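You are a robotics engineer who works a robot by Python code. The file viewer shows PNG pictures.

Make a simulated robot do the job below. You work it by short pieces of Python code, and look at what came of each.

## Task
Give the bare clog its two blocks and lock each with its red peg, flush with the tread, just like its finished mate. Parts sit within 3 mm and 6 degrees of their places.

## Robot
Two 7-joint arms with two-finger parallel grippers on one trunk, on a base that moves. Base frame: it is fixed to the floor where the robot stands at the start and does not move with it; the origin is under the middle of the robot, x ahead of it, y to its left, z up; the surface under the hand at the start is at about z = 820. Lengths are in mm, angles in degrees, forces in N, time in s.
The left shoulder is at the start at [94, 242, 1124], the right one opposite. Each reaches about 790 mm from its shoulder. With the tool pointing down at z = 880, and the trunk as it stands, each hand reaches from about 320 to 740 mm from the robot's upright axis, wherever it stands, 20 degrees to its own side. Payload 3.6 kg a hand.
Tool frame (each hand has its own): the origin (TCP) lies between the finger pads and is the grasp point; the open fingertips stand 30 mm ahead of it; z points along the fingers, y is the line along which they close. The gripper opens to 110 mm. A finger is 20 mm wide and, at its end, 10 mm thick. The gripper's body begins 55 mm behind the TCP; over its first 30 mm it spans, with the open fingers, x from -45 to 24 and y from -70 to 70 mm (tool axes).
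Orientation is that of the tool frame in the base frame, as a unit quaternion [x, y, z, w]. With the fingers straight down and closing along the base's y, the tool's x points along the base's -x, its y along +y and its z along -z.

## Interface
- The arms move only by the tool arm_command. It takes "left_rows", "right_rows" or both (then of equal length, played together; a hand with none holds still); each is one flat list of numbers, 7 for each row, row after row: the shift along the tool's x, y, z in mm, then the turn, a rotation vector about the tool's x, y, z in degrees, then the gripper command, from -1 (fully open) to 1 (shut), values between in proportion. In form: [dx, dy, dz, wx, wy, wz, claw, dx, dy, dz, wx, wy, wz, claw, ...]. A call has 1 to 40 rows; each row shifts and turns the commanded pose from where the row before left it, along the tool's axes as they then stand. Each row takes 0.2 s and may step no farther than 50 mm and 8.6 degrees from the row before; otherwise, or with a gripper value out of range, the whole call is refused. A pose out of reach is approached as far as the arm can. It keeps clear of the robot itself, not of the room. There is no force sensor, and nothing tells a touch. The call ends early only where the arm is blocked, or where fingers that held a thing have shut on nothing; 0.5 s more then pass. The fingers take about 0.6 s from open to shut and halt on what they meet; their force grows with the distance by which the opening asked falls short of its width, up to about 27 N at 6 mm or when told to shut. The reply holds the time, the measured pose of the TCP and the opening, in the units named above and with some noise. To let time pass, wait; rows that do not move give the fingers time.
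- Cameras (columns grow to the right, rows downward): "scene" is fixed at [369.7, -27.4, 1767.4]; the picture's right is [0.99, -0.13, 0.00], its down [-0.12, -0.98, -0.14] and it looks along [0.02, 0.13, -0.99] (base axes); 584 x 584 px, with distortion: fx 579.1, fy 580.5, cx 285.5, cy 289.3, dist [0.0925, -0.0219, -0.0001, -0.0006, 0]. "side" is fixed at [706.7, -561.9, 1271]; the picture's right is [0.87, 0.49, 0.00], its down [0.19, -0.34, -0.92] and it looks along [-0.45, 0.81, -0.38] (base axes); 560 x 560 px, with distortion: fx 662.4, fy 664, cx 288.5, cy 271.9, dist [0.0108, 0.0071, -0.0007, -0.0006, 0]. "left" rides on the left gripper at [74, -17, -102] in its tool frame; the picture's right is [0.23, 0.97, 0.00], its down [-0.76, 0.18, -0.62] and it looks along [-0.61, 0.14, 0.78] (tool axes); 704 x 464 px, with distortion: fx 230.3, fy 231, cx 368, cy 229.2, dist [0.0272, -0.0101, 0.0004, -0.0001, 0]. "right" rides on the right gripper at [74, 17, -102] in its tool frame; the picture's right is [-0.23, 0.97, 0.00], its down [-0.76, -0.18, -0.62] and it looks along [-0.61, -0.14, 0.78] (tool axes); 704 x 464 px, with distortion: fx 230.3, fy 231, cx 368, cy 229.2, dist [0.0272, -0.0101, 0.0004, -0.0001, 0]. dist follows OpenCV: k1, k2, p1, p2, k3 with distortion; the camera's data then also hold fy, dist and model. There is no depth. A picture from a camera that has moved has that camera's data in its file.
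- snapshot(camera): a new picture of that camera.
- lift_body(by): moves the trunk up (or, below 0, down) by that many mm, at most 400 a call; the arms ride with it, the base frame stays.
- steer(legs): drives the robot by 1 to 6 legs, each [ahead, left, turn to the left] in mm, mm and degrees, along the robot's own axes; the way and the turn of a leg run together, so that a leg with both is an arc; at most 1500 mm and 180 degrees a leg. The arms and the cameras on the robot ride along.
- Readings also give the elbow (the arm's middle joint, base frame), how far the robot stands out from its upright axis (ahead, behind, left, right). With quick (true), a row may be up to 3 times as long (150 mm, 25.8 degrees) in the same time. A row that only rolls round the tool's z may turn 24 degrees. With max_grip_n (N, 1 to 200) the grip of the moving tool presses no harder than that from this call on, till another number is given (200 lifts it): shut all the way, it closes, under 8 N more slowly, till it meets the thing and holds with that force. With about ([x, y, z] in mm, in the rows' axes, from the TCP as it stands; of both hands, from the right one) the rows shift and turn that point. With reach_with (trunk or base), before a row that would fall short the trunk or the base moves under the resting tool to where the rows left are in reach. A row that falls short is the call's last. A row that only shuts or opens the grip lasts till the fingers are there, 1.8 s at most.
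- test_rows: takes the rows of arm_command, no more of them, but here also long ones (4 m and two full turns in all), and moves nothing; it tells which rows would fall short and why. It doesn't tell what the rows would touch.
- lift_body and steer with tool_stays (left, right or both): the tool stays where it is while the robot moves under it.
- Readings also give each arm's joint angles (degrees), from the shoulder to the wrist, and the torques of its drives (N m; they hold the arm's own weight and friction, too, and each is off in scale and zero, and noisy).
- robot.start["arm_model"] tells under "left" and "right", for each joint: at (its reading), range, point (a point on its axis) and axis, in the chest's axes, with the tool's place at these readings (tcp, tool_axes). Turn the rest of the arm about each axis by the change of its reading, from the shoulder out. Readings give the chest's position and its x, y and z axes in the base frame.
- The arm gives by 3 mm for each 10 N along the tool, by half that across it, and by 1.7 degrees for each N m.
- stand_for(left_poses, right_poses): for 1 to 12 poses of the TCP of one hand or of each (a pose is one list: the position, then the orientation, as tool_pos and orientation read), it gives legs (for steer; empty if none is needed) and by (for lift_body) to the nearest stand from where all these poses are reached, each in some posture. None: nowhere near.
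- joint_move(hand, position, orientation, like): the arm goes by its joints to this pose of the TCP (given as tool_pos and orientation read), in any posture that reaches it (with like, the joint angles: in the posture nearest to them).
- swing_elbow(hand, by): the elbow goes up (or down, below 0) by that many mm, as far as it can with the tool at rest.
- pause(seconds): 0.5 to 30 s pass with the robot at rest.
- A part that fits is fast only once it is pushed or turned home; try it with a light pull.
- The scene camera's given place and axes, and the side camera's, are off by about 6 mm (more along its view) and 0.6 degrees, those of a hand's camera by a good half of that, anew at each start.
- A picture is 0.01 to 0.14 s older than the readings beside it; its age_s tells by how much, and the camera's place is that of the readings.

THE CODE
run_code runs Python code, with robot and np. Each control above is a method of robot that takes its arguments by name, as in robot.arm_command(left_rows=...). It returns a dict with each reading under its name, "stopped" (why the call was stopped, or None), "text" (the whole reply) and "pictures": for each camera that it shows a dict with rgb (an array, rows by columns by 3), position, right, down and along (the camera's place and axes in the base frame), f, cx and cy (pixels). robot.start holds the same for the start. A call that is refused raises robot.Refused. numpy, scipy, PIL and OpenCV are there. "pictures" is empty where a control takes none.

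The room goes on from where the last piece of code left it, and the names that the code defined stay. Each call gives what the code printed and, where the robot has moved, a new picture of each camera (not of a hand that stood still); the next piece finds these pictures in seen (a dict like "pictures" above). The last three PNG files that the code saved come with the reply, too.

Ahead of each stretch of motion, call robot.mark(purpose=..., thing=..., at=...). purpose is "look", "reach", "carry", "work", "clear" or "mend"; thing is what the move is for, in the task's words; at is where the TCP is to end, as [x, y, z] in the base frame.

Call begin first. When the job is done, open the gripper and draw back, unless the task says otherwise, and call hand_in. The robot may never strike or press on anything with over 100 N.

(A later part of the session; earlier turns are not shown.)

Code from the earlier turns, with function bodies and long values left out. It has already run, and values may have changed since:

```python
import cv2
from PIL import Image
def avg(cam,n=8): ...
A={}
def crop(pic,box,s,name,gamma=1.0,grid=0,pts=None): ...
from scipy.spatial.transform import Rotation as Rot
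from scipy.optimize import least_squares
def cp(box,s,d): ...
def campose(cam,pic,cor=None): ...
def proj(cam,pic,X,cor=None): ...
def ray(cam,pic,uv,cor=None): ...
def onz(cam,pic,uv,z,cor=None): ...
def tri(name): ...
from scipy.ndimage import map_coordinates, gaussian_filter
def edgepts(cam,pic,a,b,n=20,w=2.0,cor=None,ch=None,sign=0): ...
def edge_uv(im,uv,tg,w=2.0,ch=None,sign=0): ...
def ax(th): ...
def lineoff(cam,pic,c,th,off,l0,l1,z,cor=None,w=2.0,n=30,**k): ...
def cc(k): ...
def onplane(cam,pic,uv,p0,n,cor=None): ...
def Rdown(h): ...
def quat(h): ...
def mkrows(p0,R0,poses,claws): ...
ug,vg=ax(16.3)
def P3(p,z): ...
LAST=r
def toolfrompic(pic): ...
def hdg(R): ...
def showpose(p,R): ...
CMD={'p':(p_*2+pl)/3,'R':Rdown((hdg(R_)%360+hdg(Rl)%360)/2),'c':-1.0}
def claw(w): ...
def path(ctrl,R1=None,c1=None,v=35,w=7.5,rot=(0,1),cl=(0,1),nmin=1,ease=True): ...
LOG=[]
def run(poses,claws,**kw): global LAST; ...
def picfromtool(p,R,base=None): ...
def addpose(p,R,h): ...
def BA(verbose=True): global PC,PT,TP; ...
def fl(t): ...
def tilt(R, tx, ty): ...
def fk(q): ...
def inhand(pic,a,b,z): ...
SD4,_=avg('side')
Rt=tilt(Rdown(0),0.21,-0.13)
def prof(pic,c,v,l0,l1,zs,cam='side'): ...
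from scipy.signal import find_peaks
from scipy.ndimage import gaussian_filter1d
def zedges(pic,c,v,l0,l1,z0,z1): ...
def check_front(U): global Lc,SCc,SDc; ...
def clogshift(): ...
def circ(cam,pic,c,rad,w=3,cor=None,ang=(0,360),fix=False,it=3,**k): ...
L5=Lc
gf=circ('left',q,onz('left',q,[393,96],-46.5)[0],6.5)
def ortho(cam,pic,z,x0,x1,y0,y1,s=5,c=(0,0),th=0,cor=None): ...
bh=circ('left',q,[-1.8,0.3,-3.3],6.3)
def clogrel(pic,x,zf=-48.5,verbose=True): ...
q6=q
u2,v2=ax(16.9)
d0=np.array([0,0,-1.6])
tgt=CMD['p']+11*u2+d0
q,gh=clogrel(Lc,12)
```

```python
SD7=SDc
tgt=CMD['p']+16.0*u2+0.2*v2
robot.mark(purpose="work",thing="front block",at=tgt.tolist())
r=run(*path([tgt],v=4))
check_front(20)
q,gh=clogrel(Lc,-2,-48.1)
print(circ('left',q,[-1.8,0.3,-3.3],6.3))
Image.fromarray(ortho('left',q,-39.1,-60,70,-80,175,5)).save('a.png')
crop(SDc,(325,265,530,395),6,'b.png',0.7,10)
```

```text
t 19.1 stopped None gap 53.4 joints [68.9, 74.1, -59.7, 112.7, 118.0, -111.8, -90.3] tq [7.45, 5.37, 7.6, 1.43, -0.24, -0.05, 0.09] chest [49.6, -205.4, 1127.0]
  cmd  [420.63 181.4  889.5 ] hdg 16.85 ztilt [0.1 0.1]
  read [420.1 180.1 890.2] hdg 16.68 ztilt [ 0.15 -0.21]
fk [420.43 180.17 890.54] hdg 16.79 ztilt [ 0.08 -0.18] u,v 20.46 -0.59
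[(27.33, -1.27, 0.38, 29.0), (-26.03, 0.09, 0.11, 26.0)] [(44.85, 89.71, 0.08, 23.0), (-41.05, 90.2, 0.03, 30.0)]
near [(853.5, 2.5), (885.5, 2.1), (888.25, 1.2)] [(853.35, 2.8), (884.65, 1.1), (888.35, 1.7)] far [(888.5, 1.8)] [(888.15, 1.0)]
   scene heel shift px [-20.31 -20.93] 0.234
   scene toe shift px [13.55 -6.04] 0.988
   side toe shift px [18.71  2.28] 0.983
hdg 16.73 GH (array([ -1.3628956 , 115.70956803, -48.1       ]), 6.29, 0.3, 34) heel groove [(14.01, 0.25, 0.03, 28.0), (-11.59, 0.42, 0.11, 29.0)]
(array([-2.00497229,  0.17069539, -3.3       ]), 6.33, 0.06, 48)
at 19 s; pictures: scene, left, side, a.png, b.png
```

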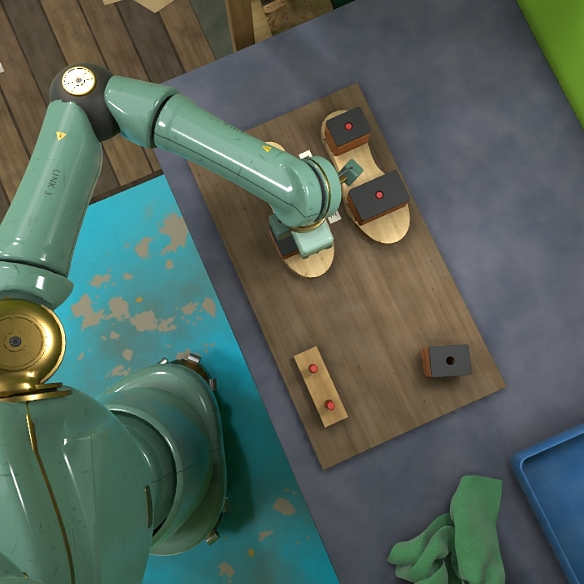

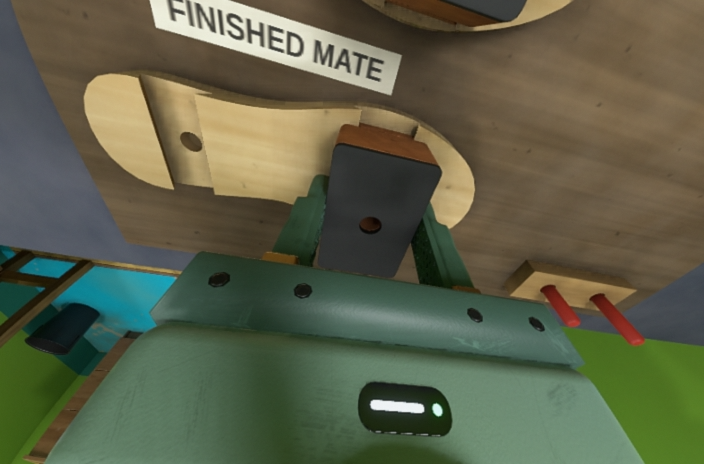

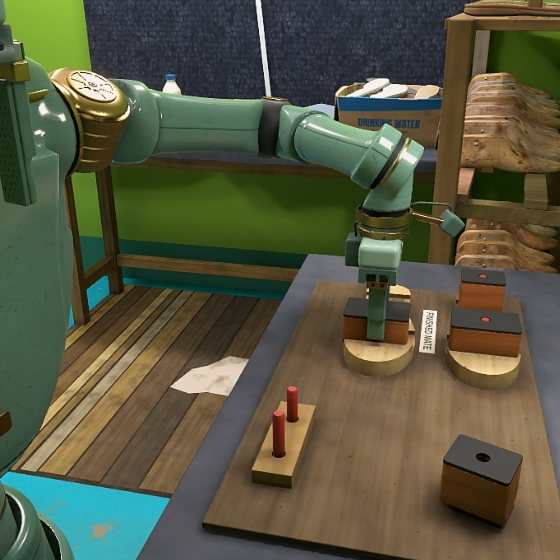

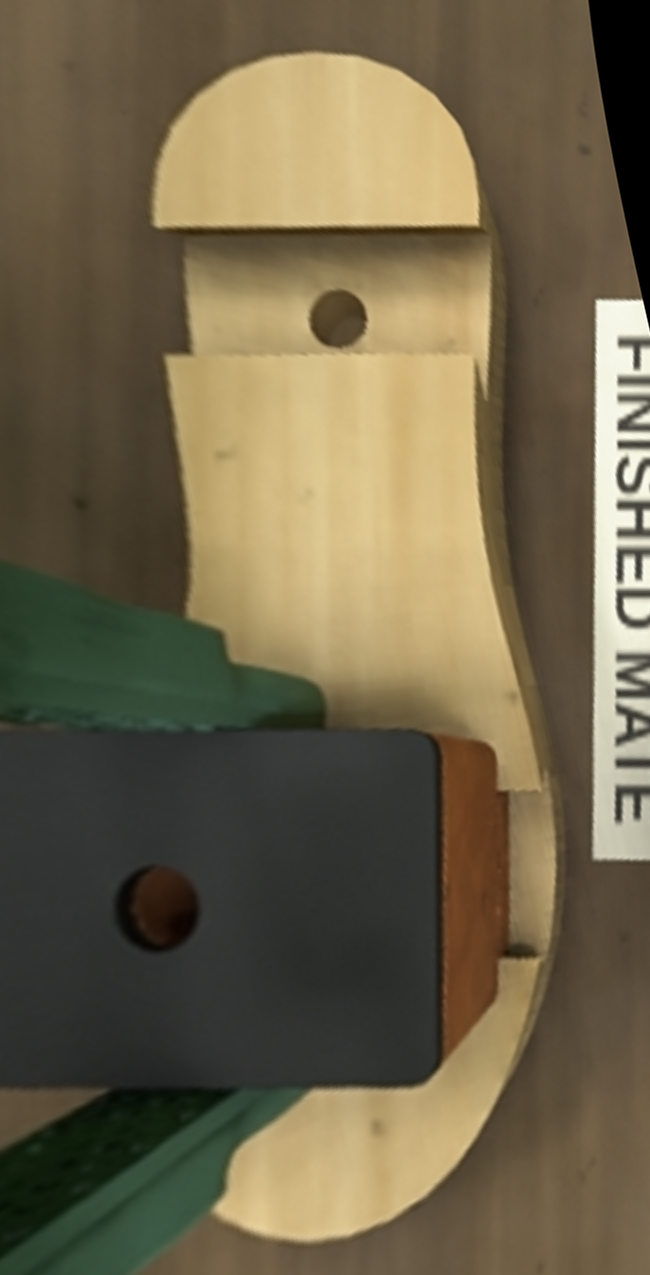

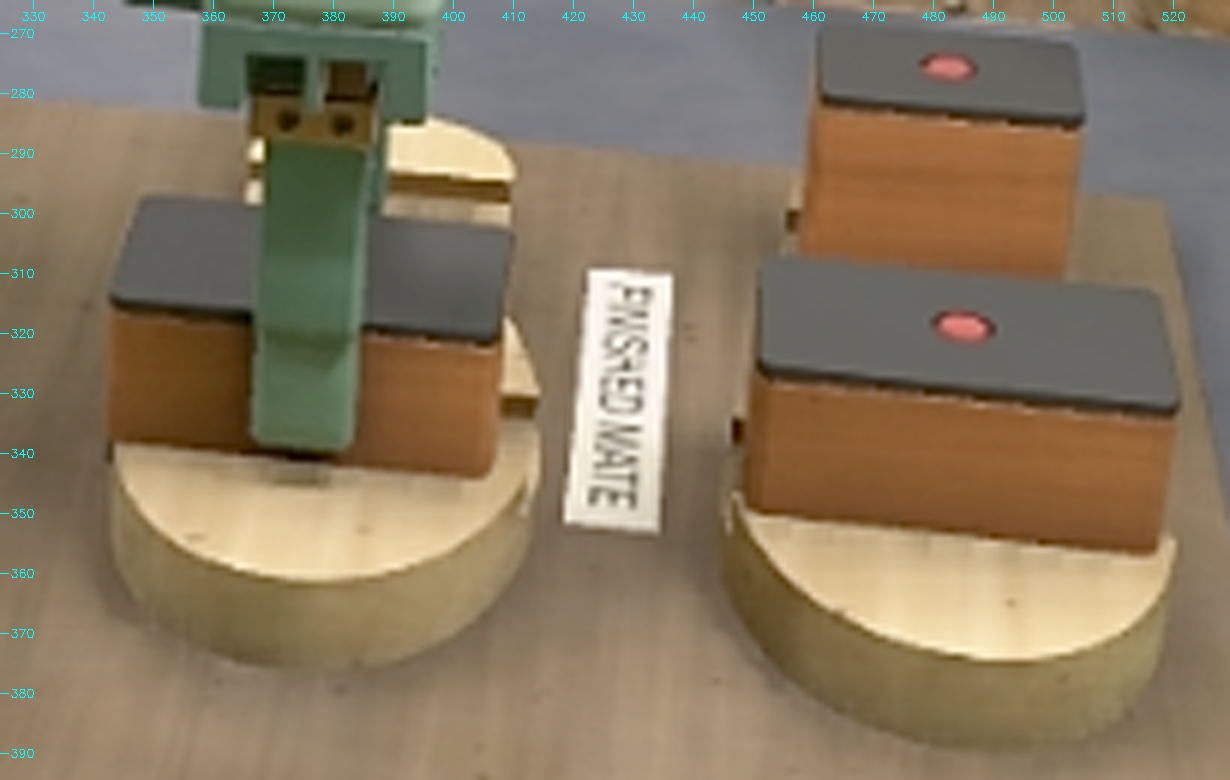

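```python
L8=Lc;SD8=SDc;SC8=SCc
q,gh=clogrel(Lc,3,-48.4);q8=q
# outline model of the clog top in its own frame (origin at the front hole, x along the groove), from the start pictures
q0=picfromtool(*TP['left0'],A['left']);th0=np.degrees(np.arctan2(*(PT['GH']-PT['GF'])[1::-1]))-90;print('th0',th0)
O=ortho('left',q0,852.1,-60,60,-80,180,5,PT['GF'],th0)
m=(cv2.GaussianBlur(O,(0,0),2)[...,1]>135).astype(np.uint8);cs,_=cv2.findContours(m,cv2.RETR_EXTERNAL,cv2.CHAIN_APPROX_NONE);c=max(cs,key=len)[:,0].astype(float)
c=np.c_[-60+c[:,0]/5,180-c[:,1]/5];c=gaussian_filter1d(c,8,axis=0,mode='wrap')
tg=np.roll(c,-6,0)-np.roll(c,6,0);tg/=np.linalg.norm(tg,axis=1)[:,None]
keep=(np.abs(c[:,1])>24)&(np.abs(c[:,1]-117.2)>20);OUT=c[keep][::8];OT=tg[keep][::8]
print(len(OUT),c[:,0].min(),c[:,0].max(),c[:,1].min(),c[:,1].max())
def fitclog(cam,pic,x0,z,w=2.5,sel=None,fitz=True,it=3,show=None):
    x=np.r_[x0,z].astype(float);sel=np.ones(len(OUT),bool) if sel is None else sel
    def W(x,p):
        u,v=ax(x[2]);return np.array([x[0],x[1],x[3]])+p[:,:1]*u+p[:,1:]*v
    for _ in range(it):
        uv=proj(cam,pic,W(x,OUT[sel]));t=proj(cam,pic,W(x,OUT[sel]+0.01*OT[sel]))-uv;t/=np.linalg.norm(t,axis=1)[:,None];n=np.c_[-t[:,1],t[:,0]]
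        E=[edge_uv(pic['fl'],uv[i:i+1],t[i:i+1],w) for i in range(len(uv))];ok=np.array([len(e)>0 for e in E]);E=np.concatenate(E)
        f=lambda y:np.r_[((proj(cam,pic,W(y,OUT[sel][ok]))-E)*n[ok]).sum(1),(y[3]-z)*(0 if fitz else 1)*np.ones(200)]
        s=least_squares(f,x,loss='cauchy',f_scale=0.3);x=s.x;w=max(1.3,w*0.6)
    return x,round(float(np.median(np.abs(s.fun[:ok.sum()]))),2),int(ok.sum())
print('self',fitclog('left',q0,[*PT['GF'][:2],th0],852.1))
print('L5',fitclog('left',picfromtool(np.zeros(3),Rt,L5),[57.1,.6,.6],-38.8))
print('L6',fitclog('left',q6,[23.2,.3,.2],-39.8))
print('L8',fitclog('left',q8,[3.5,.3,.2],-39.3))
```

```text
hdg 16.73 GH (array([  3.02760869, 117.27847237, -48.4       ]), 6.14, 0.05, 48) heel groove [(12.7, 0.26, 0.04, 29.0), (-12.98, 0.47, 0.11, 25.0)]
th0 16.47445715329995
226 -45.470415039642255 44.79631493292654 -73.46101360004573 165.09248479904733
self (array([400.51534727, 174.92592341,  16.49292519, 853.51047518]), 0.1, 226)
L5 (array([ 56.96538322,   0.35808991,   0.70414995, -38.87115771]), 0.1, 149)
L6 (array([ 22.74939502,  -0.61325155,   0.15501855, -40.05434854]), 0.11, 208)
L8 (array([  3.45544025,  -0.05188496,   0.33458956, -39.59164368]), 0.18, 205)
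at 19 s; pictures: none, as the robot has not moved
```

```python
d0=np.array([0,0,-0.8])
tgt=CMD['p']+5.8*u2+d0
robot.mark(purpose="work",thing="front block",at=tgt.tolist())
r=run(*path([CMD['p']+d0,CMD['p']+1*u2+d0,tgt],v=2))
check_front(25)
q,gh=clogrel(Lc,-1.5,-47.9)
print(circ('left',q,[-1.8,0.3,-3.3],6.3))
print(fitclog('left',q,[gh[0][0]+.5,0,.3],-39))
```

```text
t 20.2 stopped None gap 53.4 joints [69.0, 73.5, -59.7, 111.5, 117.9, -112.1, -90.8] tq [7.32, 5.14, 6.48, 1.36, -0.26, 0.01, 0.12] chest [49.3, -205.6, 1127.1]
  cmd  [426.18 183.09 888.7 ] hdg 16.85 ztilt [0.1 0.1]
  read [423.9 183.  889.8] hdg 16.68 ztilt [ 0.13 -0.1 ]
fk [424.52 182.23 889.42] hdg 16.83 ztilt [-0.01 -0.1 ] u,v 24.96 0.23
[(27.34, -1.28, 0.37, 29.0), (-26.04, 0.11, 0.12, 25.0)] [(44.47, 90.78, 0.67, 19.0), (-41.05, 90.26, 0.02, 27.0)]
near [(853.45, 3.3), (885.1, 2.3), (887.9, 1.1)] [(853.15, 3.8), (884.45, 1.1), (888.05, 1.7)] far [(888.05, 1.7)] [(888.15, 0.9)]
   scene heel shift px [ 1.37 -9.49] 0.282
   scene toe shift px [13.69 -6.26] 0.952
   side toe shift px [19.21  2.14] 0.984
hdg 16.76 GH (array([ -0.94859457, 117.28020983, -47.9       ]), 6.15, 0.01, 48) heel groove [(12.72, 0.28, 0.03, 29.0), (-13.03, 0.48, 0.07, 23.0)]
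(array([-2.01843996,  0.17128464, -3.3       ]), 6.33, 0.06, 48)
(array([ -0.38589404,  -0.13487924,   0.35197881, -38.89785913]), 0.19, 210)
at 20 s; pictures: scene, left, side
```

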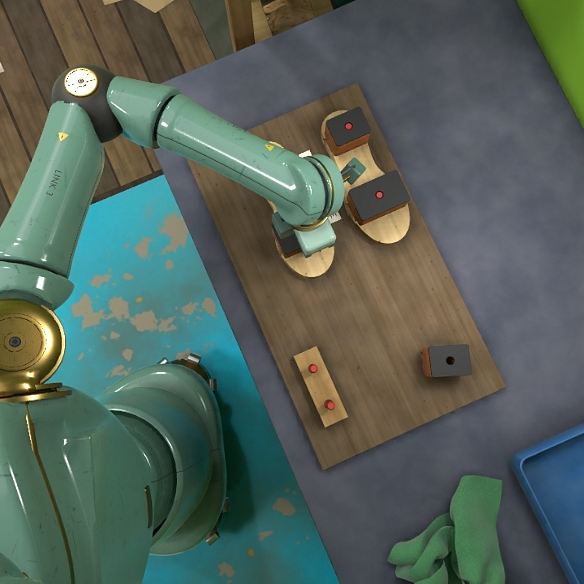

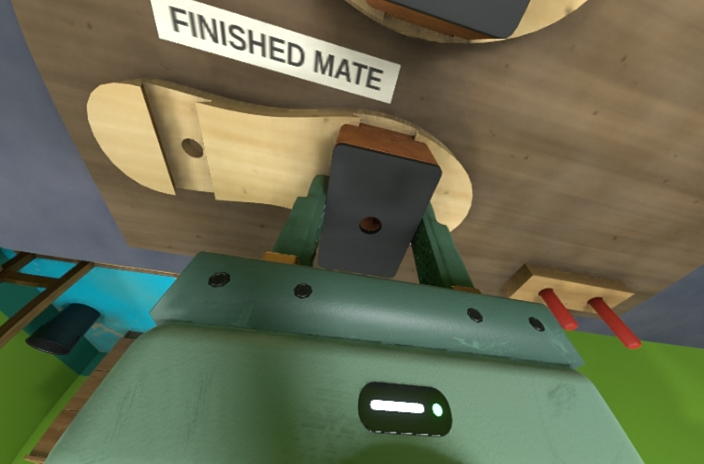

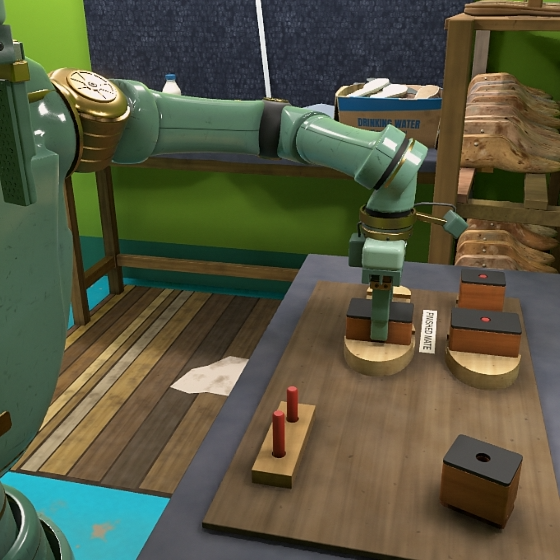

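```python
toe=OUT[:,1]<-35
for nm,cam,pic0,pic in(('side','side',SD4,SDc),('scene','scene',A['scene'],SCc)):
    sel=toe if cam=='side' else OUT[:,1]<-45
    a=fitclog(cam,pic0,[*PT['GF'][:2],th0],852.1,sel=sel,fitz=False);b=fitclog(cam,pic,[*(PT['GF']+24.8*ug)[:2],17.0],852.1,sel=sel,fitz=False)
    tc=lambda x:x[:2]-55*ax(x[2])[1][:2]
    print(nm,a,b,'toe centre shift u,v',(tc(b[0])-tc(a[0]))@ug[:2],(tc(b[0])-tc(a[0]))@vg[:2])
def uedges(pic,c,v0,v1,z0,z1,u0,u1,cam='side'):
    us=np.arange(u0,u1,0.05);T=np.linspace(0,1,30)[:,None];out=[]
    for uu in us:
        uv=proj(cam,pic,P3(c,0)+uu*ug+(v0+(v1-v0)*T)*vg+(z0+(z1-z0)*T)*np.array([0,0,1.]))
        out.append([map_coordinates(pic['fl'][...,k],[uv[:,1],uv[:,0]],order=1).mean() for k in range(3)])
    g=np.linalg.norm(gaussian_filter1d(np.array(out),10,axis=0,order=1),axis=1);i,_=find_peaks(g,prominence=0.25);return [(round(float(us[k]),2),round(float(g[k]),1)) for k in i]
for nm,c in(('held',PT['GF']+23.5*ug),('mate',PT['MF'])):
    print(nm,uedges(SDc,c,-18,18,887.8,887.8,-46,-37),uedges(SDc,c,-18,18,887.8,887.8,37,46))
```

```text
side (array([400.92429135, 174.63334616,  15.71081678, 852.10006792]), 0.1, 66) (array([423.55895922, 181.78914665,  16.57846744, 852.09988017]), 0.1, 66) toe centre shift u,v 24.5661428155098 0.513119091856473
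scene (array([401.17816427, 174.76016607,  15.36804289, 852.10008134]), 0.1, 54) (array([423.36261611, 182.04216834,  16.76018208, 852.100052  ]), 0.02, 54) toe centre shift u,v 24.672883384785656 0.7573655741256843
held [(-43.2, 1.0)] [(40.6, 1.2)]
mate [(-42.8, 1.7), (-41.2, 0.9)] [(41.7, 0.9), (45.2, 0.5)]
at 20 s; pictures: none, as the robot has not moved
```

```python
tgt=CMD['p']+1.6*u2
robot.mark(purpose="work",thing="front block",at=tgt.tolist())
r=run(*path([tgt],v=1))
check_front(25)
q,gh=clogrel(Lc,-2,-47.9)
print(circ('left',q,[-1.8,0.3,-3.3],6.3))
print(fitclog('left',q,[gh[0][0]+.5,0,.3],-39))
```

```text
t 20.9 stopped None gap 53.4 joints [69.1, 73.2, -59.6, 111.1, 117.9, -112.2, -91.0] tq [6.79, 6.05, 6.78, 1.67, -0.41, 0.17, 0.02] chest [49.3, -205.7, 1127.0]
  cmd  [427.71 183.55 888.7 ] hdg 16.85 ztilt [0.1 0.1]
  read [426.9 182.  889.8] hdg 16.68 ztilt [ 0.13 -0.1 ]
fk [426.63 182.06 889.85] hdg 16.74 ztilt [ 0.1  -0.18] u,v 26.94 -0.53
[(27.34, -1.28, 0.37, 29.0), (-25.98, 0.2, 0.08, 24.0)] [(43.97, 93.38, 0.93, 15.0), (-41.05, 90.23, 0.04, 30.0)]
near [(853.45, 3.4), (885.1, 2.3), (887.9, 1.1)] [(853.1, 3.6), (884.45, 1.2), (888.05, 1.7)] far [(888.05, 1.8)] [(888.15, 0.9)]
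   scene heel shift px [ 4.52 -8.48] 0.283
   scene toe shift px [13.64 -6.28] 0.959
   side toe shift px [19.18  2.14] 0.984
hdg 16.72 GH (array([ -2.7727756 , 117.20450854, -47.9       ]), 6.14, 0.05, 48) heel groove [(12.73, 0.29, 0.05, 30.0), (-12.93, 0.45, 0.09, 23.0)]
(array([-2.00606596,  0.17221415, -3.3       ]), 6.33, 0.07, 48)
(array([ -2.33220522,  -0.19333993,   0.33104973, -38.94295116]), 0.19, 204)
at 21 s; pictures: scene, side
```

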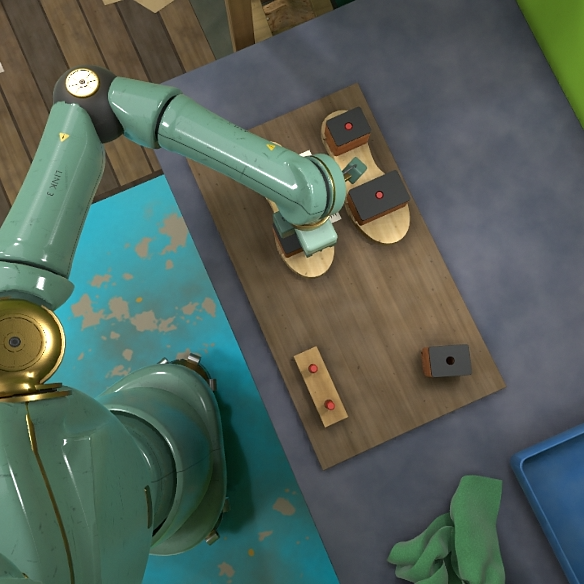

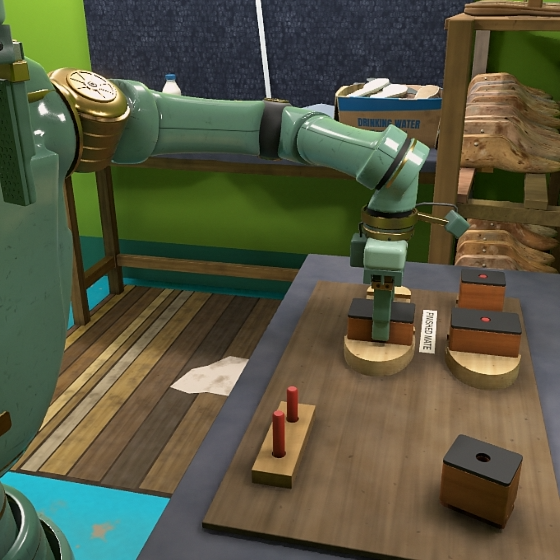

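```python
L9=Lc;q9=q;FK9=fk(LAST['left_joint angles'])
p0=CMD['p'].copy()
robot.mark(purpose="clear",thing="front block",at=p0.tolist())
r=run([(p0,CMD['R'])],[claw(74)])
tgt=P3(PT['HB'],932)
robot.mark(purpose="reach",thing="heel block",at=tgt.tolist())
po,cl=path([p0+[0,0,20],p0+[0,0,66],tgt+[0,0,30],tgt],tilt(Rdown(-3.5),0.2,0.1),v=38,rot=(0.2,0.9))
for p,R in po:print(p.round(1))
r=run(po,cl)
L10,_=avg('left');SD10,_=avg('side');SC10,_=avg('scene');print(showpose(*toolfrompic(L10)));print('fk',showpose(*fk(r['left_joint angles'])))
crop(L10,(280,100,460,260),6,'a.png',0.7,10)
```

```text
t 21.5 stopped None gap 74.2 joints [68.8, 73.1, -59.7, 110.9, 117.6, -112.0, -91.2] tq [6.99, 5.3, 7.27, 1.54, -0.19, 0.07, 0.06] chest [49.5, -205.4, 1127.0]
  cmd  [427.71 183.55 888.7 ] hdg 16.85 ztilt [0.1 0.1]
  read [426.1 182.  887.5] hdg 16.68 ztilt [ 0.13 -0.1 ]
[427.7 183.6 900.1]
[427.7 183.6 923.6]
[441.1 166.9 946.3]
[463.3 139.3 952.7]
[485.9 111.3 955.9]
[508.5  83.2 957.7]
[531.1  55.1 958.6]
[553.8  26.9 958.5]
[576.4  -1.1 956.6]
[598.4 -28.5 951.3]
[611.7 -45.  941.9]
[614.8 -49.  932. ]
t 24.5 stopped None gap 74.2 joints [88.6, 16.6, -61.8, 59.4, 112.5, -129.9, -99.7] tq [13.89, -0.22, 5.92, 3.38, -0.22, 0.13, 0.01] chest [49.5, -205.6, 1127.0]
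  cmd  [614.85 -48.95 932.  ] hdg -3.50 ztilt [0.2 0.1]
  read [614.1 -50.  932.3] hdg -3.67 ztilt [0.47 0.21]
[614.56 -48.51 932.33] hdg -3.60 ztilt [0.39 0.29]
fk [614.6  -49.25 932.45] hdg -3.58 ztilt [0.47 0.29]
at 24 s; pictures: scene, left, side, a.png
```

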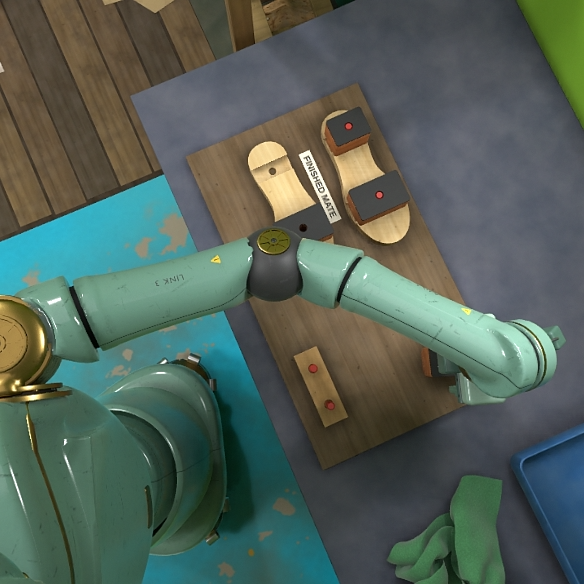

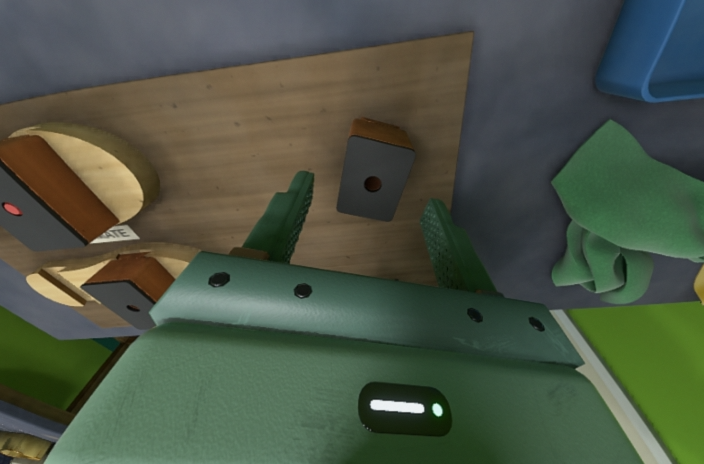

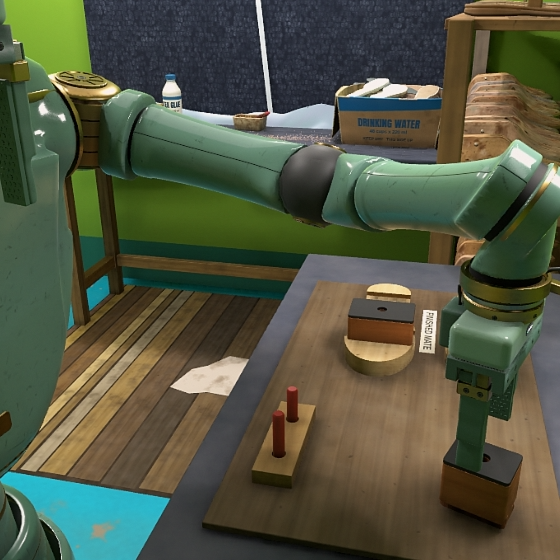

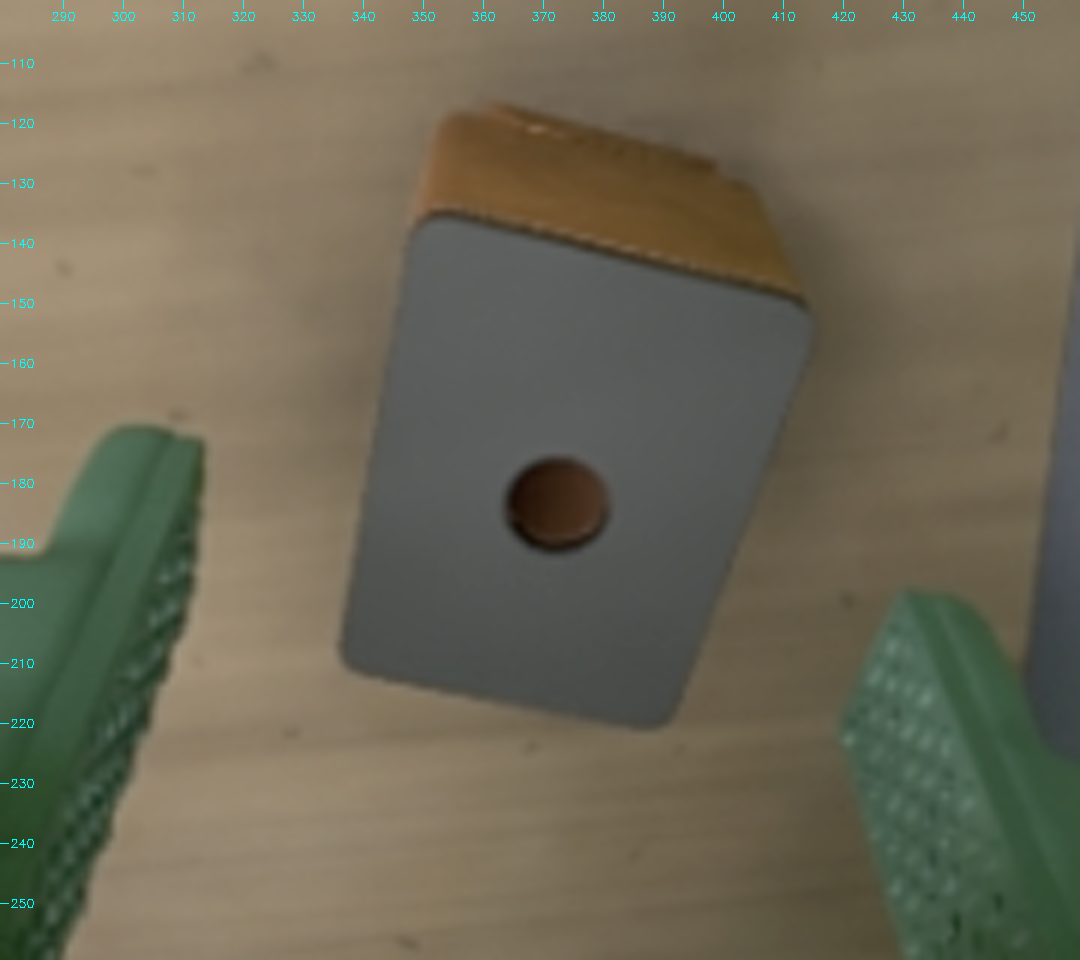

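```python
def toolnow(pic):
    p,R=fk(LAST['left_joint angles']);pc,Rc=toolfrompic(pic)
    return (2*p+pc+np.array(LAST['left_tool_pos']))/4,Rot.from_matrix([R,Rc,Rot.from_quat(LAST['left_orientation']).as_matrix()]).mean().as_matrix()
p,R=toolnow(L10);print(showpose(p,R))
q=picfromtool(p+[0,0,.8],R,L10)
hb=circ('left',q,PT['HB'],6.3);print(hb)
print([fl(lineoff('left',q,hb[0],-3.5,s*23,-24,24,884.8,w=2)) for s in(1,-1)],[fl(lineoff('left',q,hb[0],86.5,s*30,-16,16,884.8,w=2)) for s in(1,-1)])
print('scene GH',circ('scene',SC10,PT['GH']+23.5*ug,6.2,w=2),circ('scene',A['scene'],PT['GH'],6.2,w=2))
print('scene FB hole',circ('scene',SC10,P3(PT['GF']+24*ug,887.7),6.2,w=2),'side',circ('side',SD10,P3(PT['GF']+24*ug,887.7),6.2,w=1.5))
print(fitclog('scene',SC10,[423.5,182,17],852.1,sel=OUT[:,1]>45,fitz=False),fitclog('scene',A['scene'],[400.6,175,16.5],852.1,sel=OUT[:,1]>45,fitz=False))
```

```text
[614.47 -49.25 932.38] hdg -3.62 ztilt [0.44 0.26]
(array([615.85959524, -50.29050717, 884.78797173]), 6.35, 0.06, 48)
[(22.95, -3.29, 0.06, 27.0), (-22.69, -2.47, 0.29, 30.0)] [(29.61, 86.41, 0.06, 30.0), (-29.51, 86.49, 0.05, 27.0)]
scene GH (array([388.77857507, 294.70853197, 843.13651878]), 5.99, 0.02, 48) (array([367.32167232, 287.65258915, 843.13651878]), 6.16, 0.15, 48)
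scene FB hole (array([423.54825158, 182.83180531, 887.7       ]), 6.11, 0.14, 48) side (array([423.31764319, 182.67360418, 887.7       ]), 6.03, 0.02, 48)
(array([422.71636597, 182.60713924,  16.94739825, 852.10061803]), 0.1, 120) (array([400.1405409 , 175.27608321,  16.33041192, 852.10056405]), 0.1, 120)
at 24 s; pictures: none, as the robot has not moved
```

```python
tgt=np.array([616.2,-50.0,878.5])
robot.mark(purpose="reach",thing="heel block",at=tgt.tolist())
po,cl=path([tgt+[0,0,28],tgt],tilt(Rdown(-3.3),-0.15,-0.15),claw(66),v=18)
r=run(po+[po[-1]],cl+[1.0])
L11,_=avg('left');p11,R11=toolnow(L11);print(showpose(p11,R11));print('fk',showpose(*fk(r['left_joint angles'])))
def level(R):return Rot.from_euler('z',-hdg(R),degrees=True).as_matrix()@R
q=picfromtool(np.zeros(3),level(R11),L11)
for z in(4,5,6):
    hb=circ('left',q,[0,0,z],6.3);print(hb)
    print([fl(lineoff('left',q,hb[0],0,s*23,-24,24,z,w=2)) for s in(1,-1)],[fl(lineoff('left',q,hb[0],90,s*29.6,-16,16,z,w=1.5)) for s in(1,-1)])
crop(L11,(290,125,470,295),6,'a.png',0.6,10)
```

```text
t 26.7 stopped None gap 45.3 joints [83.5, 15.0, -60.9, 56.1, 104.5, -122.9, -106.0] tq [14.05, -0.66, 5.42, 4.33, -0.1, 0.04, 0.07] chest [49.6, -205.6, 1127.0]
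  cmd  [616.2 -50.  878.5] hdg -3.30 ztilt [-0.15 -0.15]
  read [616.5 -51.2 879.3] hdg -3.09 ztilt [-0.35 -0.22]
[616.25 -50.87 879.97] hdg -3.14 ztilt [-0.35 -0.16]
fk [616.24 -51.64 880.49] hdg -3.22 ztilt [-0.33 -0.18]
(array([-0.50126414,  0.16876778,  4.        ]), 6.28, 0.0, 48)
[(22.53, -0.6, 0.17, 29.0), (-22.68, 0.0, 0.13, 25.0)] [(29.55, 89.42, 0.07, 29.0), (-29.7, 89.51, 0.02, 29.0)]
(array([0.29784547, 0.37496174, 5.        ]), 6.21, 0.0, 48)
[(22.3, -0.58, 0.16, 29.0), (-22.5, -0.21, 0.25, 26.0)] [(29.24, 89.38, 0.06, 28.0), (-29.38, 89.53, 0.03, 28.0)]
(array([1.09150225, 0.58029748, 6.        ]), 6.15, 0.01, 48)
[(22.07, -1.03, 0.12, 11.0), (-22.3, -0.26, 0.21, 24.0)] [(28.93, 89.39, 0.06, 28.0), (nan, nan, nan, nan)]
at 27 s; pictures: scene, left, side, a.png
```

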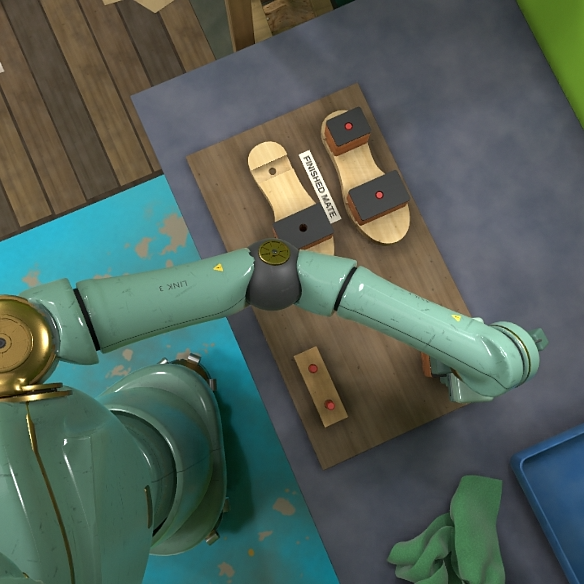

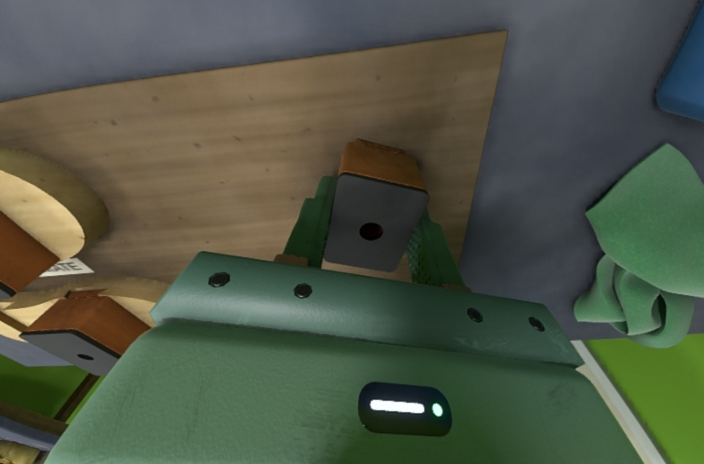

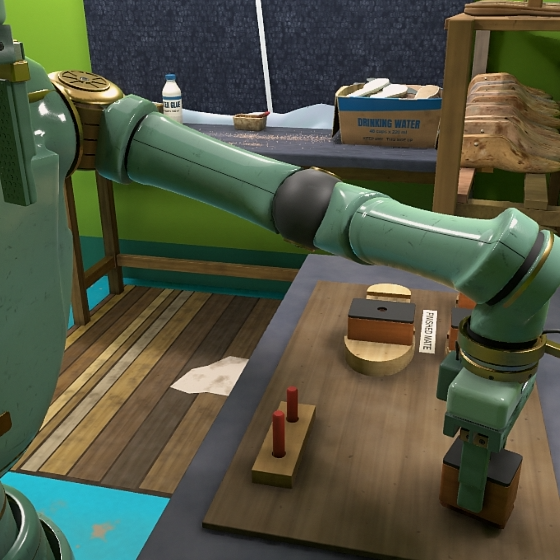

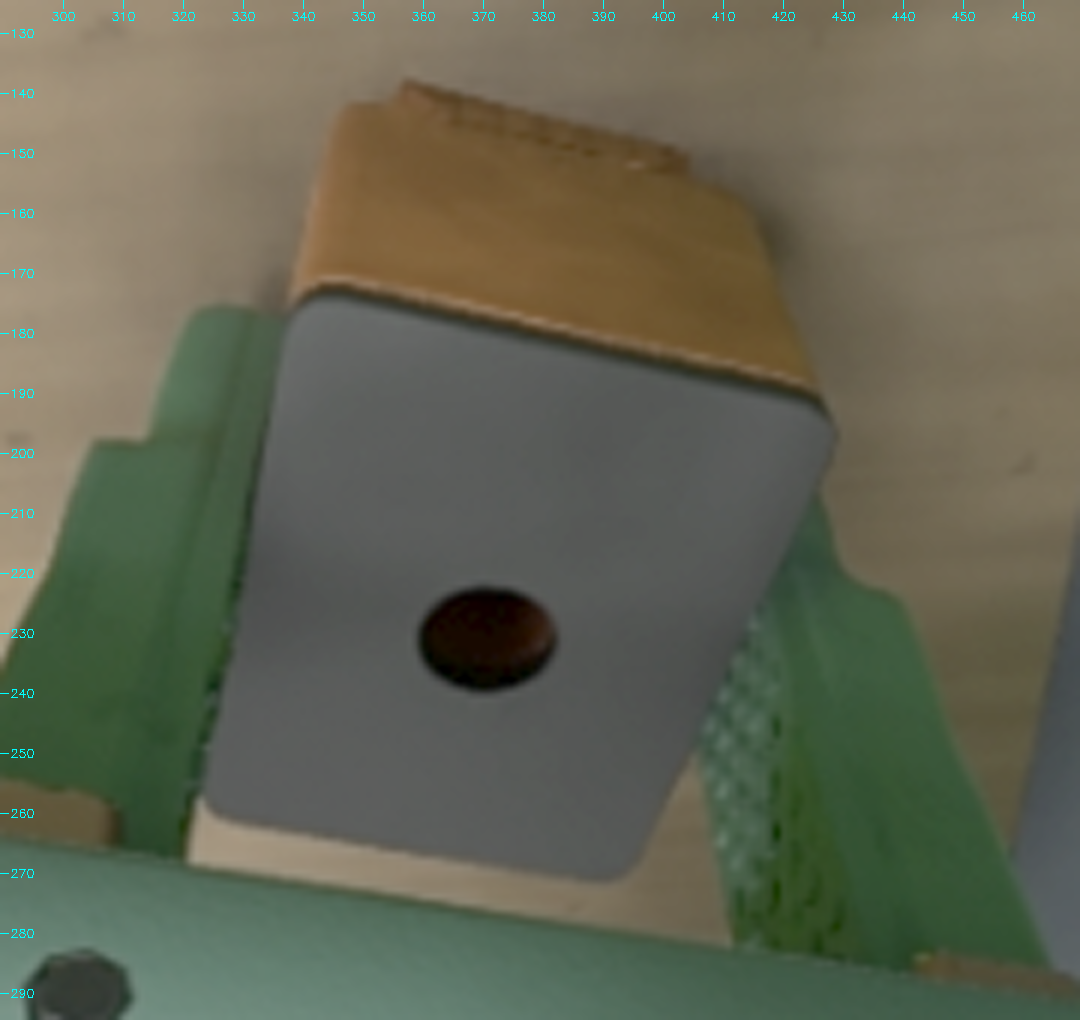

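```python
GH=np.array([388.9,294.5,843.1]);GF=np.array([423.3,182.4,843.1]);u2,v2=ax(17.05)
p0=CMD['p'].copy();tgt=P3(GH-68*u2,893.9)
po,cl=path([p0+[0,0,85],P3(GF-20*u2-20*v2,975),P3(GH-84*u2,965),tgt],tilt(Rdown(17.1),-0.3,-0.05),v=42,rot=(0.1,0.8))
for p,R in po:print(p.round(1),'u,v',round((p-GF)@u2),round((p-GF)@v2),'bottom',round(p[2]-50))
t=robot.test_rows(left_rows=mkrows(CMD['p'],CMD['R'],po,cl))['text'];print(t)
ok=all(p[2]-50>903 for p,R in po if abs((p-GF)@u2)<85 and abs((p-GF)@v2)<75)
if t.startswith('every') and ok:
    robot.mark(purpose="carry",thing="heel block",at=tgt.tolist())
    r=run(po,cl)
    L12,_=avg('left');SD12,_=avg('side');SC12,_=avg('scene');print(showpose(*toolnow(L12)))
    crop(L12,(260,0,540,290),4,'a.png',0.8,10)
    crop(SD12,(290,220,520,340),6,'b.png',0.7,10)
```

```text
[615.7 -49.5 889.6] u,v 116 -278 bottom 840
[611.8 -45.6 910.2] u,v 113 -273 bottom 860
[598.7 -32.3 935.2] u,v 105 -257 bottom 885
[573.8  -7.4 954.9] u,v 88 -226 bottom 905
[546.1  20.5 964.8] u,v 70 -191 bottom 915
[517.6  49.2 969. ] u,v 51 -155 bottom 919
[489.1  78.  970.5] u,v 32 -119 bottom 920
[460.6 106.9 971.6] u,v 14 -83 bottom 922
[432.3 136.  972.2] u,v -5 -47 bottom 922
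[404.2 165.4 972.2] u,v -23 -11 bottom 922
[376.4 195.  971.3] u,v -41 26 bottom 921
[349.3 225.  968.2] u,v -58 62 bottom 918
[326.9 254.  951.9] u,v -71 97 bottom 902
[320.4 268.9 925.5] u,v -73 113 bottom 876
[321.9 273.5 904.8] u,v -70 117 bottom 855
[323.9 274.6 893.9] u,v -68 117 bottom 844
every row is in reach
t 27.9 stopped stopped in row 5 (left hand): the held thing left the tool; the commanded pose is now the measured one gap 0.1 joints [89.0, 31.9, -64.3, 81.2, 125.8, -134.8, -84.9] tq [12.59, 0.16, 6.31, 2.16, -0.13, -0.08, 0.13] chest [48.0, -204.6, 1128.3]
  cmd  [323.89 274.56 893.9 ] hdg 17.10 ztilt [-0.3  -0.05]
  read [562.6   0.3 959.6] hdg -0.11 ztilt [ 0.57 -0.12]
t: 27.9
left_tool_pos: [562.6, 0.3, 959.6]
left_orientation: [1.0, -0.001, 0.005, 0.001]
left_finger_gap: 0.1
left_joint angles: [89.0, 31.9, -64.3, 81.2, 125.8, -134.8, -84.9]
left_joint torques: [12.59, 0.16, 6.31, 2.16, -0.13, -0.08, 0.13]
left_elbow: [345.8, 177.1, 1073.1]
right_tool_pos: [358.7, -351.6, 1178.7]
right_orientation: [0.003, 1.0, 0.0, -0.001]
right_finger_gap: 110.1
right_joint angles: [143.8, 37.9, -92.2, 109.9, -94.2, 124.9, -148.8]
right_joint torques: [14.04, -1.63, 4.36, -2.27, -0.03, 0.08, 0.0]
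right_elbow: [262.7, -616.4, 1297.8]
left joints allow a turn about the tool's z of: [100.0, -300.0]
trunk travel left (down, up): [-241.0, 522.0]
robot x, y, heading: [-26.2, -204.0, -0.4]
stands out: [687.0, 291.0, 462.0, 471.0]
chest position: [48.0, -204.6, 1128.3]
chest axes: [[0.9786, -0.0057, -0.2056], [0.0056, 1.0, -0.0007], [0.2056, -0.0004, 0.9786]]
stopped in row 5 (left hand): the held thing left the tool; the commanded pose is now the measured one
Traceback (most recent call last):
  File "code32", line 10, in <module>
    r=run(po,cl)
  File "code12", line 38, in run
    if r['stopped']: print(r['text']); raise Exception('stopped')
                                       ^^^^^^^^^^^^^^^^^^^^^^^^^^
Exception: stopped
at 28 s; pictures: scene, left, side
```

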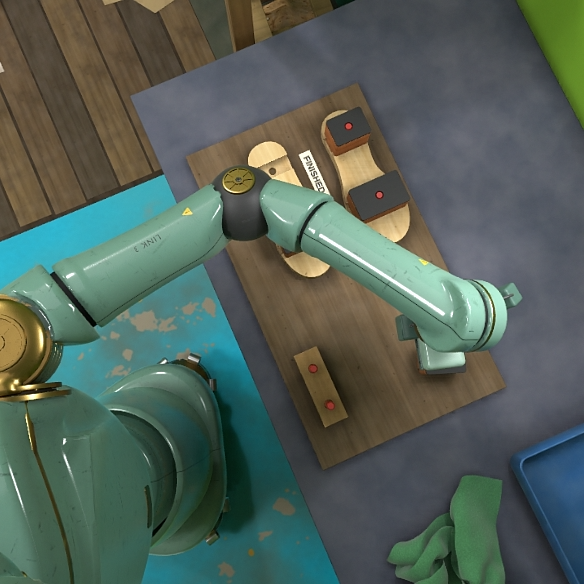

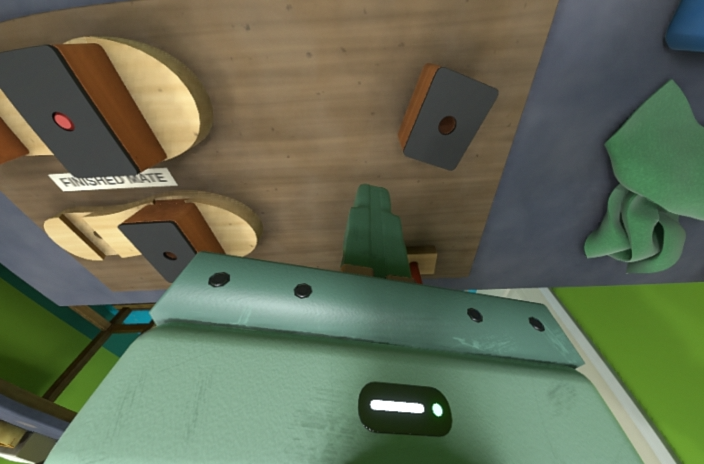

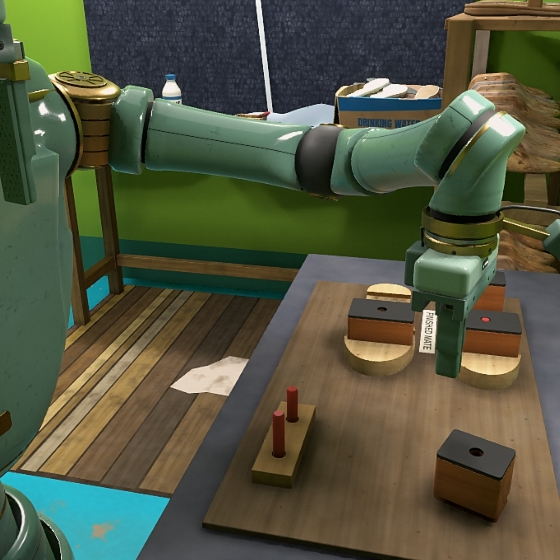

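```python
LOG.pop()
L13,_=avg('left');SD13,_=avg('side');SC13,_=avg('scene')
p,R=toolnow(L13);print(showpose(p,R),'|',showpose(*toolfrompic(L13)),'|',showpose(*fk(LAST['left_joint angles'])))
CMD.update(p=p,R=R,c=1.0)
q=picfromtool(p+[0,0,.8],R,L13)
hl=circ('left',q,onz('left',q,[448,125],884.8)[0],6.3);hs=circ('side',SD13,onz('side',SD13,[476,451],884.8)[0],6.3,w=2);print(hl,hs)
c=onz('left',q,[[440,65],[500,89],[453,172],[403,152]],884.8);print(c.round(1));th=np.degrees(np.arctan2(*(c[0]+c[1]-c[2]-c[3])[1::-1]));print(th)
for cam,pic,h in(('left',q,hl),('side',SD13,hs)):
    print([fl(lineoff(cam,pic,h[0],th,s*22.7,-24,24,884.8,w=2)) for s in(1,-1)],[fl(lineoff(cam,pic,h[0],th+90,s*29.6,-16,16,884.8,w=2)) for s in(1,-1)])
crop(SD13,(420,415,530,535),8,'a.png',0.6,10)
```

```text
[562.6    0.3  958.85] hdg -0.10 ztilt [ 0.46 -0.11] | [562.19   1.33 958.73] hdg -0.04 ztilt [ 0.4  -0.12] | [562.8   -0.22 958.54] hdg -0.15 ztilt [ 0.4 -0.1]
(array([608.13741913, -45.80365418, 884.8       ]), 6.44, 0.06, 48) (array([607.46988284, -44.42677174, 884.8       ]), 6.2, 0.06, 48)
[[639.5 -26.1 884.8]
 [636.5 -69.9 884.8]
 [576.4 -66.2 884.8]
 [582.8 -21.2 884.8]]
-4.210431329140214
[(23.7, -4.65, 0.05, 27.0), (-22.74, -4.72, 0.04, 27.0)] [(29.51, 85.43, 0.05, 30.0), (-29.75, 86.61, 0.23, 30.0)]
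[(22.7, -4.55, 0.15, 30.0), (-22.91, -4.58, 0.06, 29.0)] [(29.64, 85.55, 0.02, 26.0), (-29.91, 82.38, 0.47, 30.0)]
at 28 s; pictures: a.png
```

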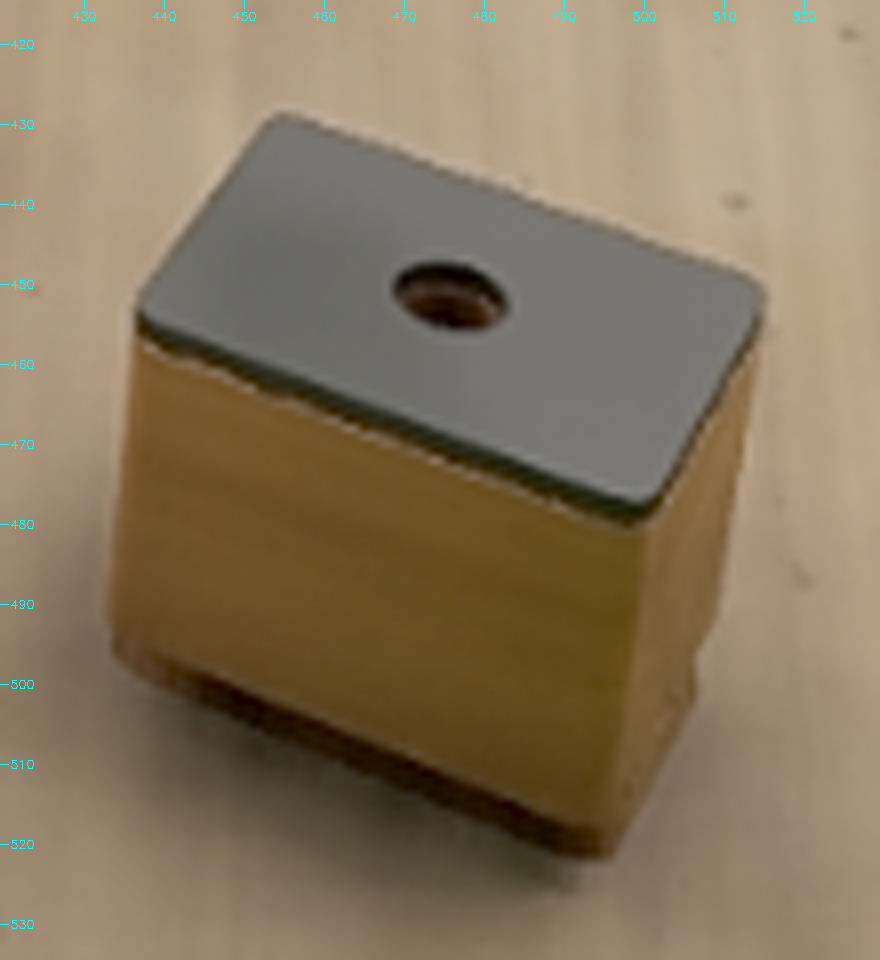

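```python
tgt=np.array([608.4,-45.4,874.5])
robot.mark(purpose="mend",thing="heel block",at=tgt.tolist())
po,cl=path([P3(tgt,957),P3(tgt,915),tgt],tilt(Rdown(-4.7),0.0,0.0),claw(74),v=19,cl=(0,0.08))
print([p.round().tolist() for p,_ in po])
r=run(po,cl)
L14,_=avg('left',4);p,R=toolnow(L14);print(showpose(p,R))
q=picfromtool(np.zeros(3),level(R),L14)
z=884.8-p[2]-1
hb=circ('left',q,[0,0,z],6.3,w=4);print(hb)
print([fl(lineoff('left',q,hb[0],0,s*22.7,-24,24,z,w=2)) for s in(1,-1)],[fl(lineoff('left',q,hb[0],90,s*29.6,-16,16,z,w=1.5)) for s in(1,-1)])
if np.abs(hb[0][:2]).max()<2 and hb[2]<0.12:
    r=run([po[-1]],[1.0])
    L15,_=avg('left');p15,R15=toolnow(L15);print(showpose(p15,R15))
    q=picfromtool(np.zeros(3),level(R15),L15);hb=circ('left',q,[0,0,z],6.3,w=4);print(hb)
    print([fl(lineoff('left',q,hb[0],0,s*22.7,-24,24,z,w=2)) for s in(1,-1)],[fl(lineoff('left',q,hb[0],90,s*29.6,-16,16,z,w=1.5)) for s in(1,-1)])
```

```text
[[567.0, -5.0, 959.0], [578.0, -15.0, 958.0], [591.0, -28.0, 955.0], [603.0, -40.0, 948.0], [608.0, -45.0, 933.0], [608.0, -45.0, 915.0], [608.0, -45.0, 896.0], [608.0, -45.0, 881.0], [608.0, -45.0, 874.0]]
t 30.1 stopped None gap 74.0 joints [81.8, 16.9, -60.1, 59.7, 104.5, -123.7, -105.6] tq [12.79, 0.45, 5.2, 4.79, -0.21, 0.17, 0.13] chest [49.3, -205.0, 1127.2]
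  cmd  [608.4 -45.4 874.5] hdg -4.70 ztilt [ 0. -0.]
  read [609.9 -44.3 876.9] hdg -4.36 ztilt [-0.24 -0.22]
[609.28 -44.67 875.96] hdg -4.31 ztilt [-0.22 -0.21]
(array([-1.00512817, -0.64590628,  7.83713199]), 6.27, 0.05, 48)
[(22.78, -0.03, 0.04, 27.0), (-22.78, -0.11, 0.1, 28.0)] [(nan, nan, nan, nan), (-29.65, 89.65, 0.03, 30.0)]
t 31.3 stopped None gap 45.3 joints [81.9, 16.9, -60.1, 59.7, 104.3, -123.7, -106.0] tq [12.35, 0.69, 4.97, 4.24, -0.14, -0.08, 0.06] chest [49.3, -205.0, 1127.2]
  cmd  [608.4 -45.4 874.5] hdg -4.70 ztilt [ 0. -0.]
  read [610.1 -44.4 877.1] hdg -4.81 ztilt [-0.11  0.  ]
[609.94 -44.55 876.55] hdg -4.78 ztilt [-0.08 -0.03]
(array([-1.23357511,  0.19910622,  7.83713199]), 6.28, 0.0, 48)
[(22.54, -0.52, 0.13, 27.0), (-22.69, 0.65, 0.16, 25.0)] [(30.88, 89.93, 0.0, 11.0), (-29.61, 89.93, 0.02, 30.0)]
at 31 s; pictures: scene, left, side
```

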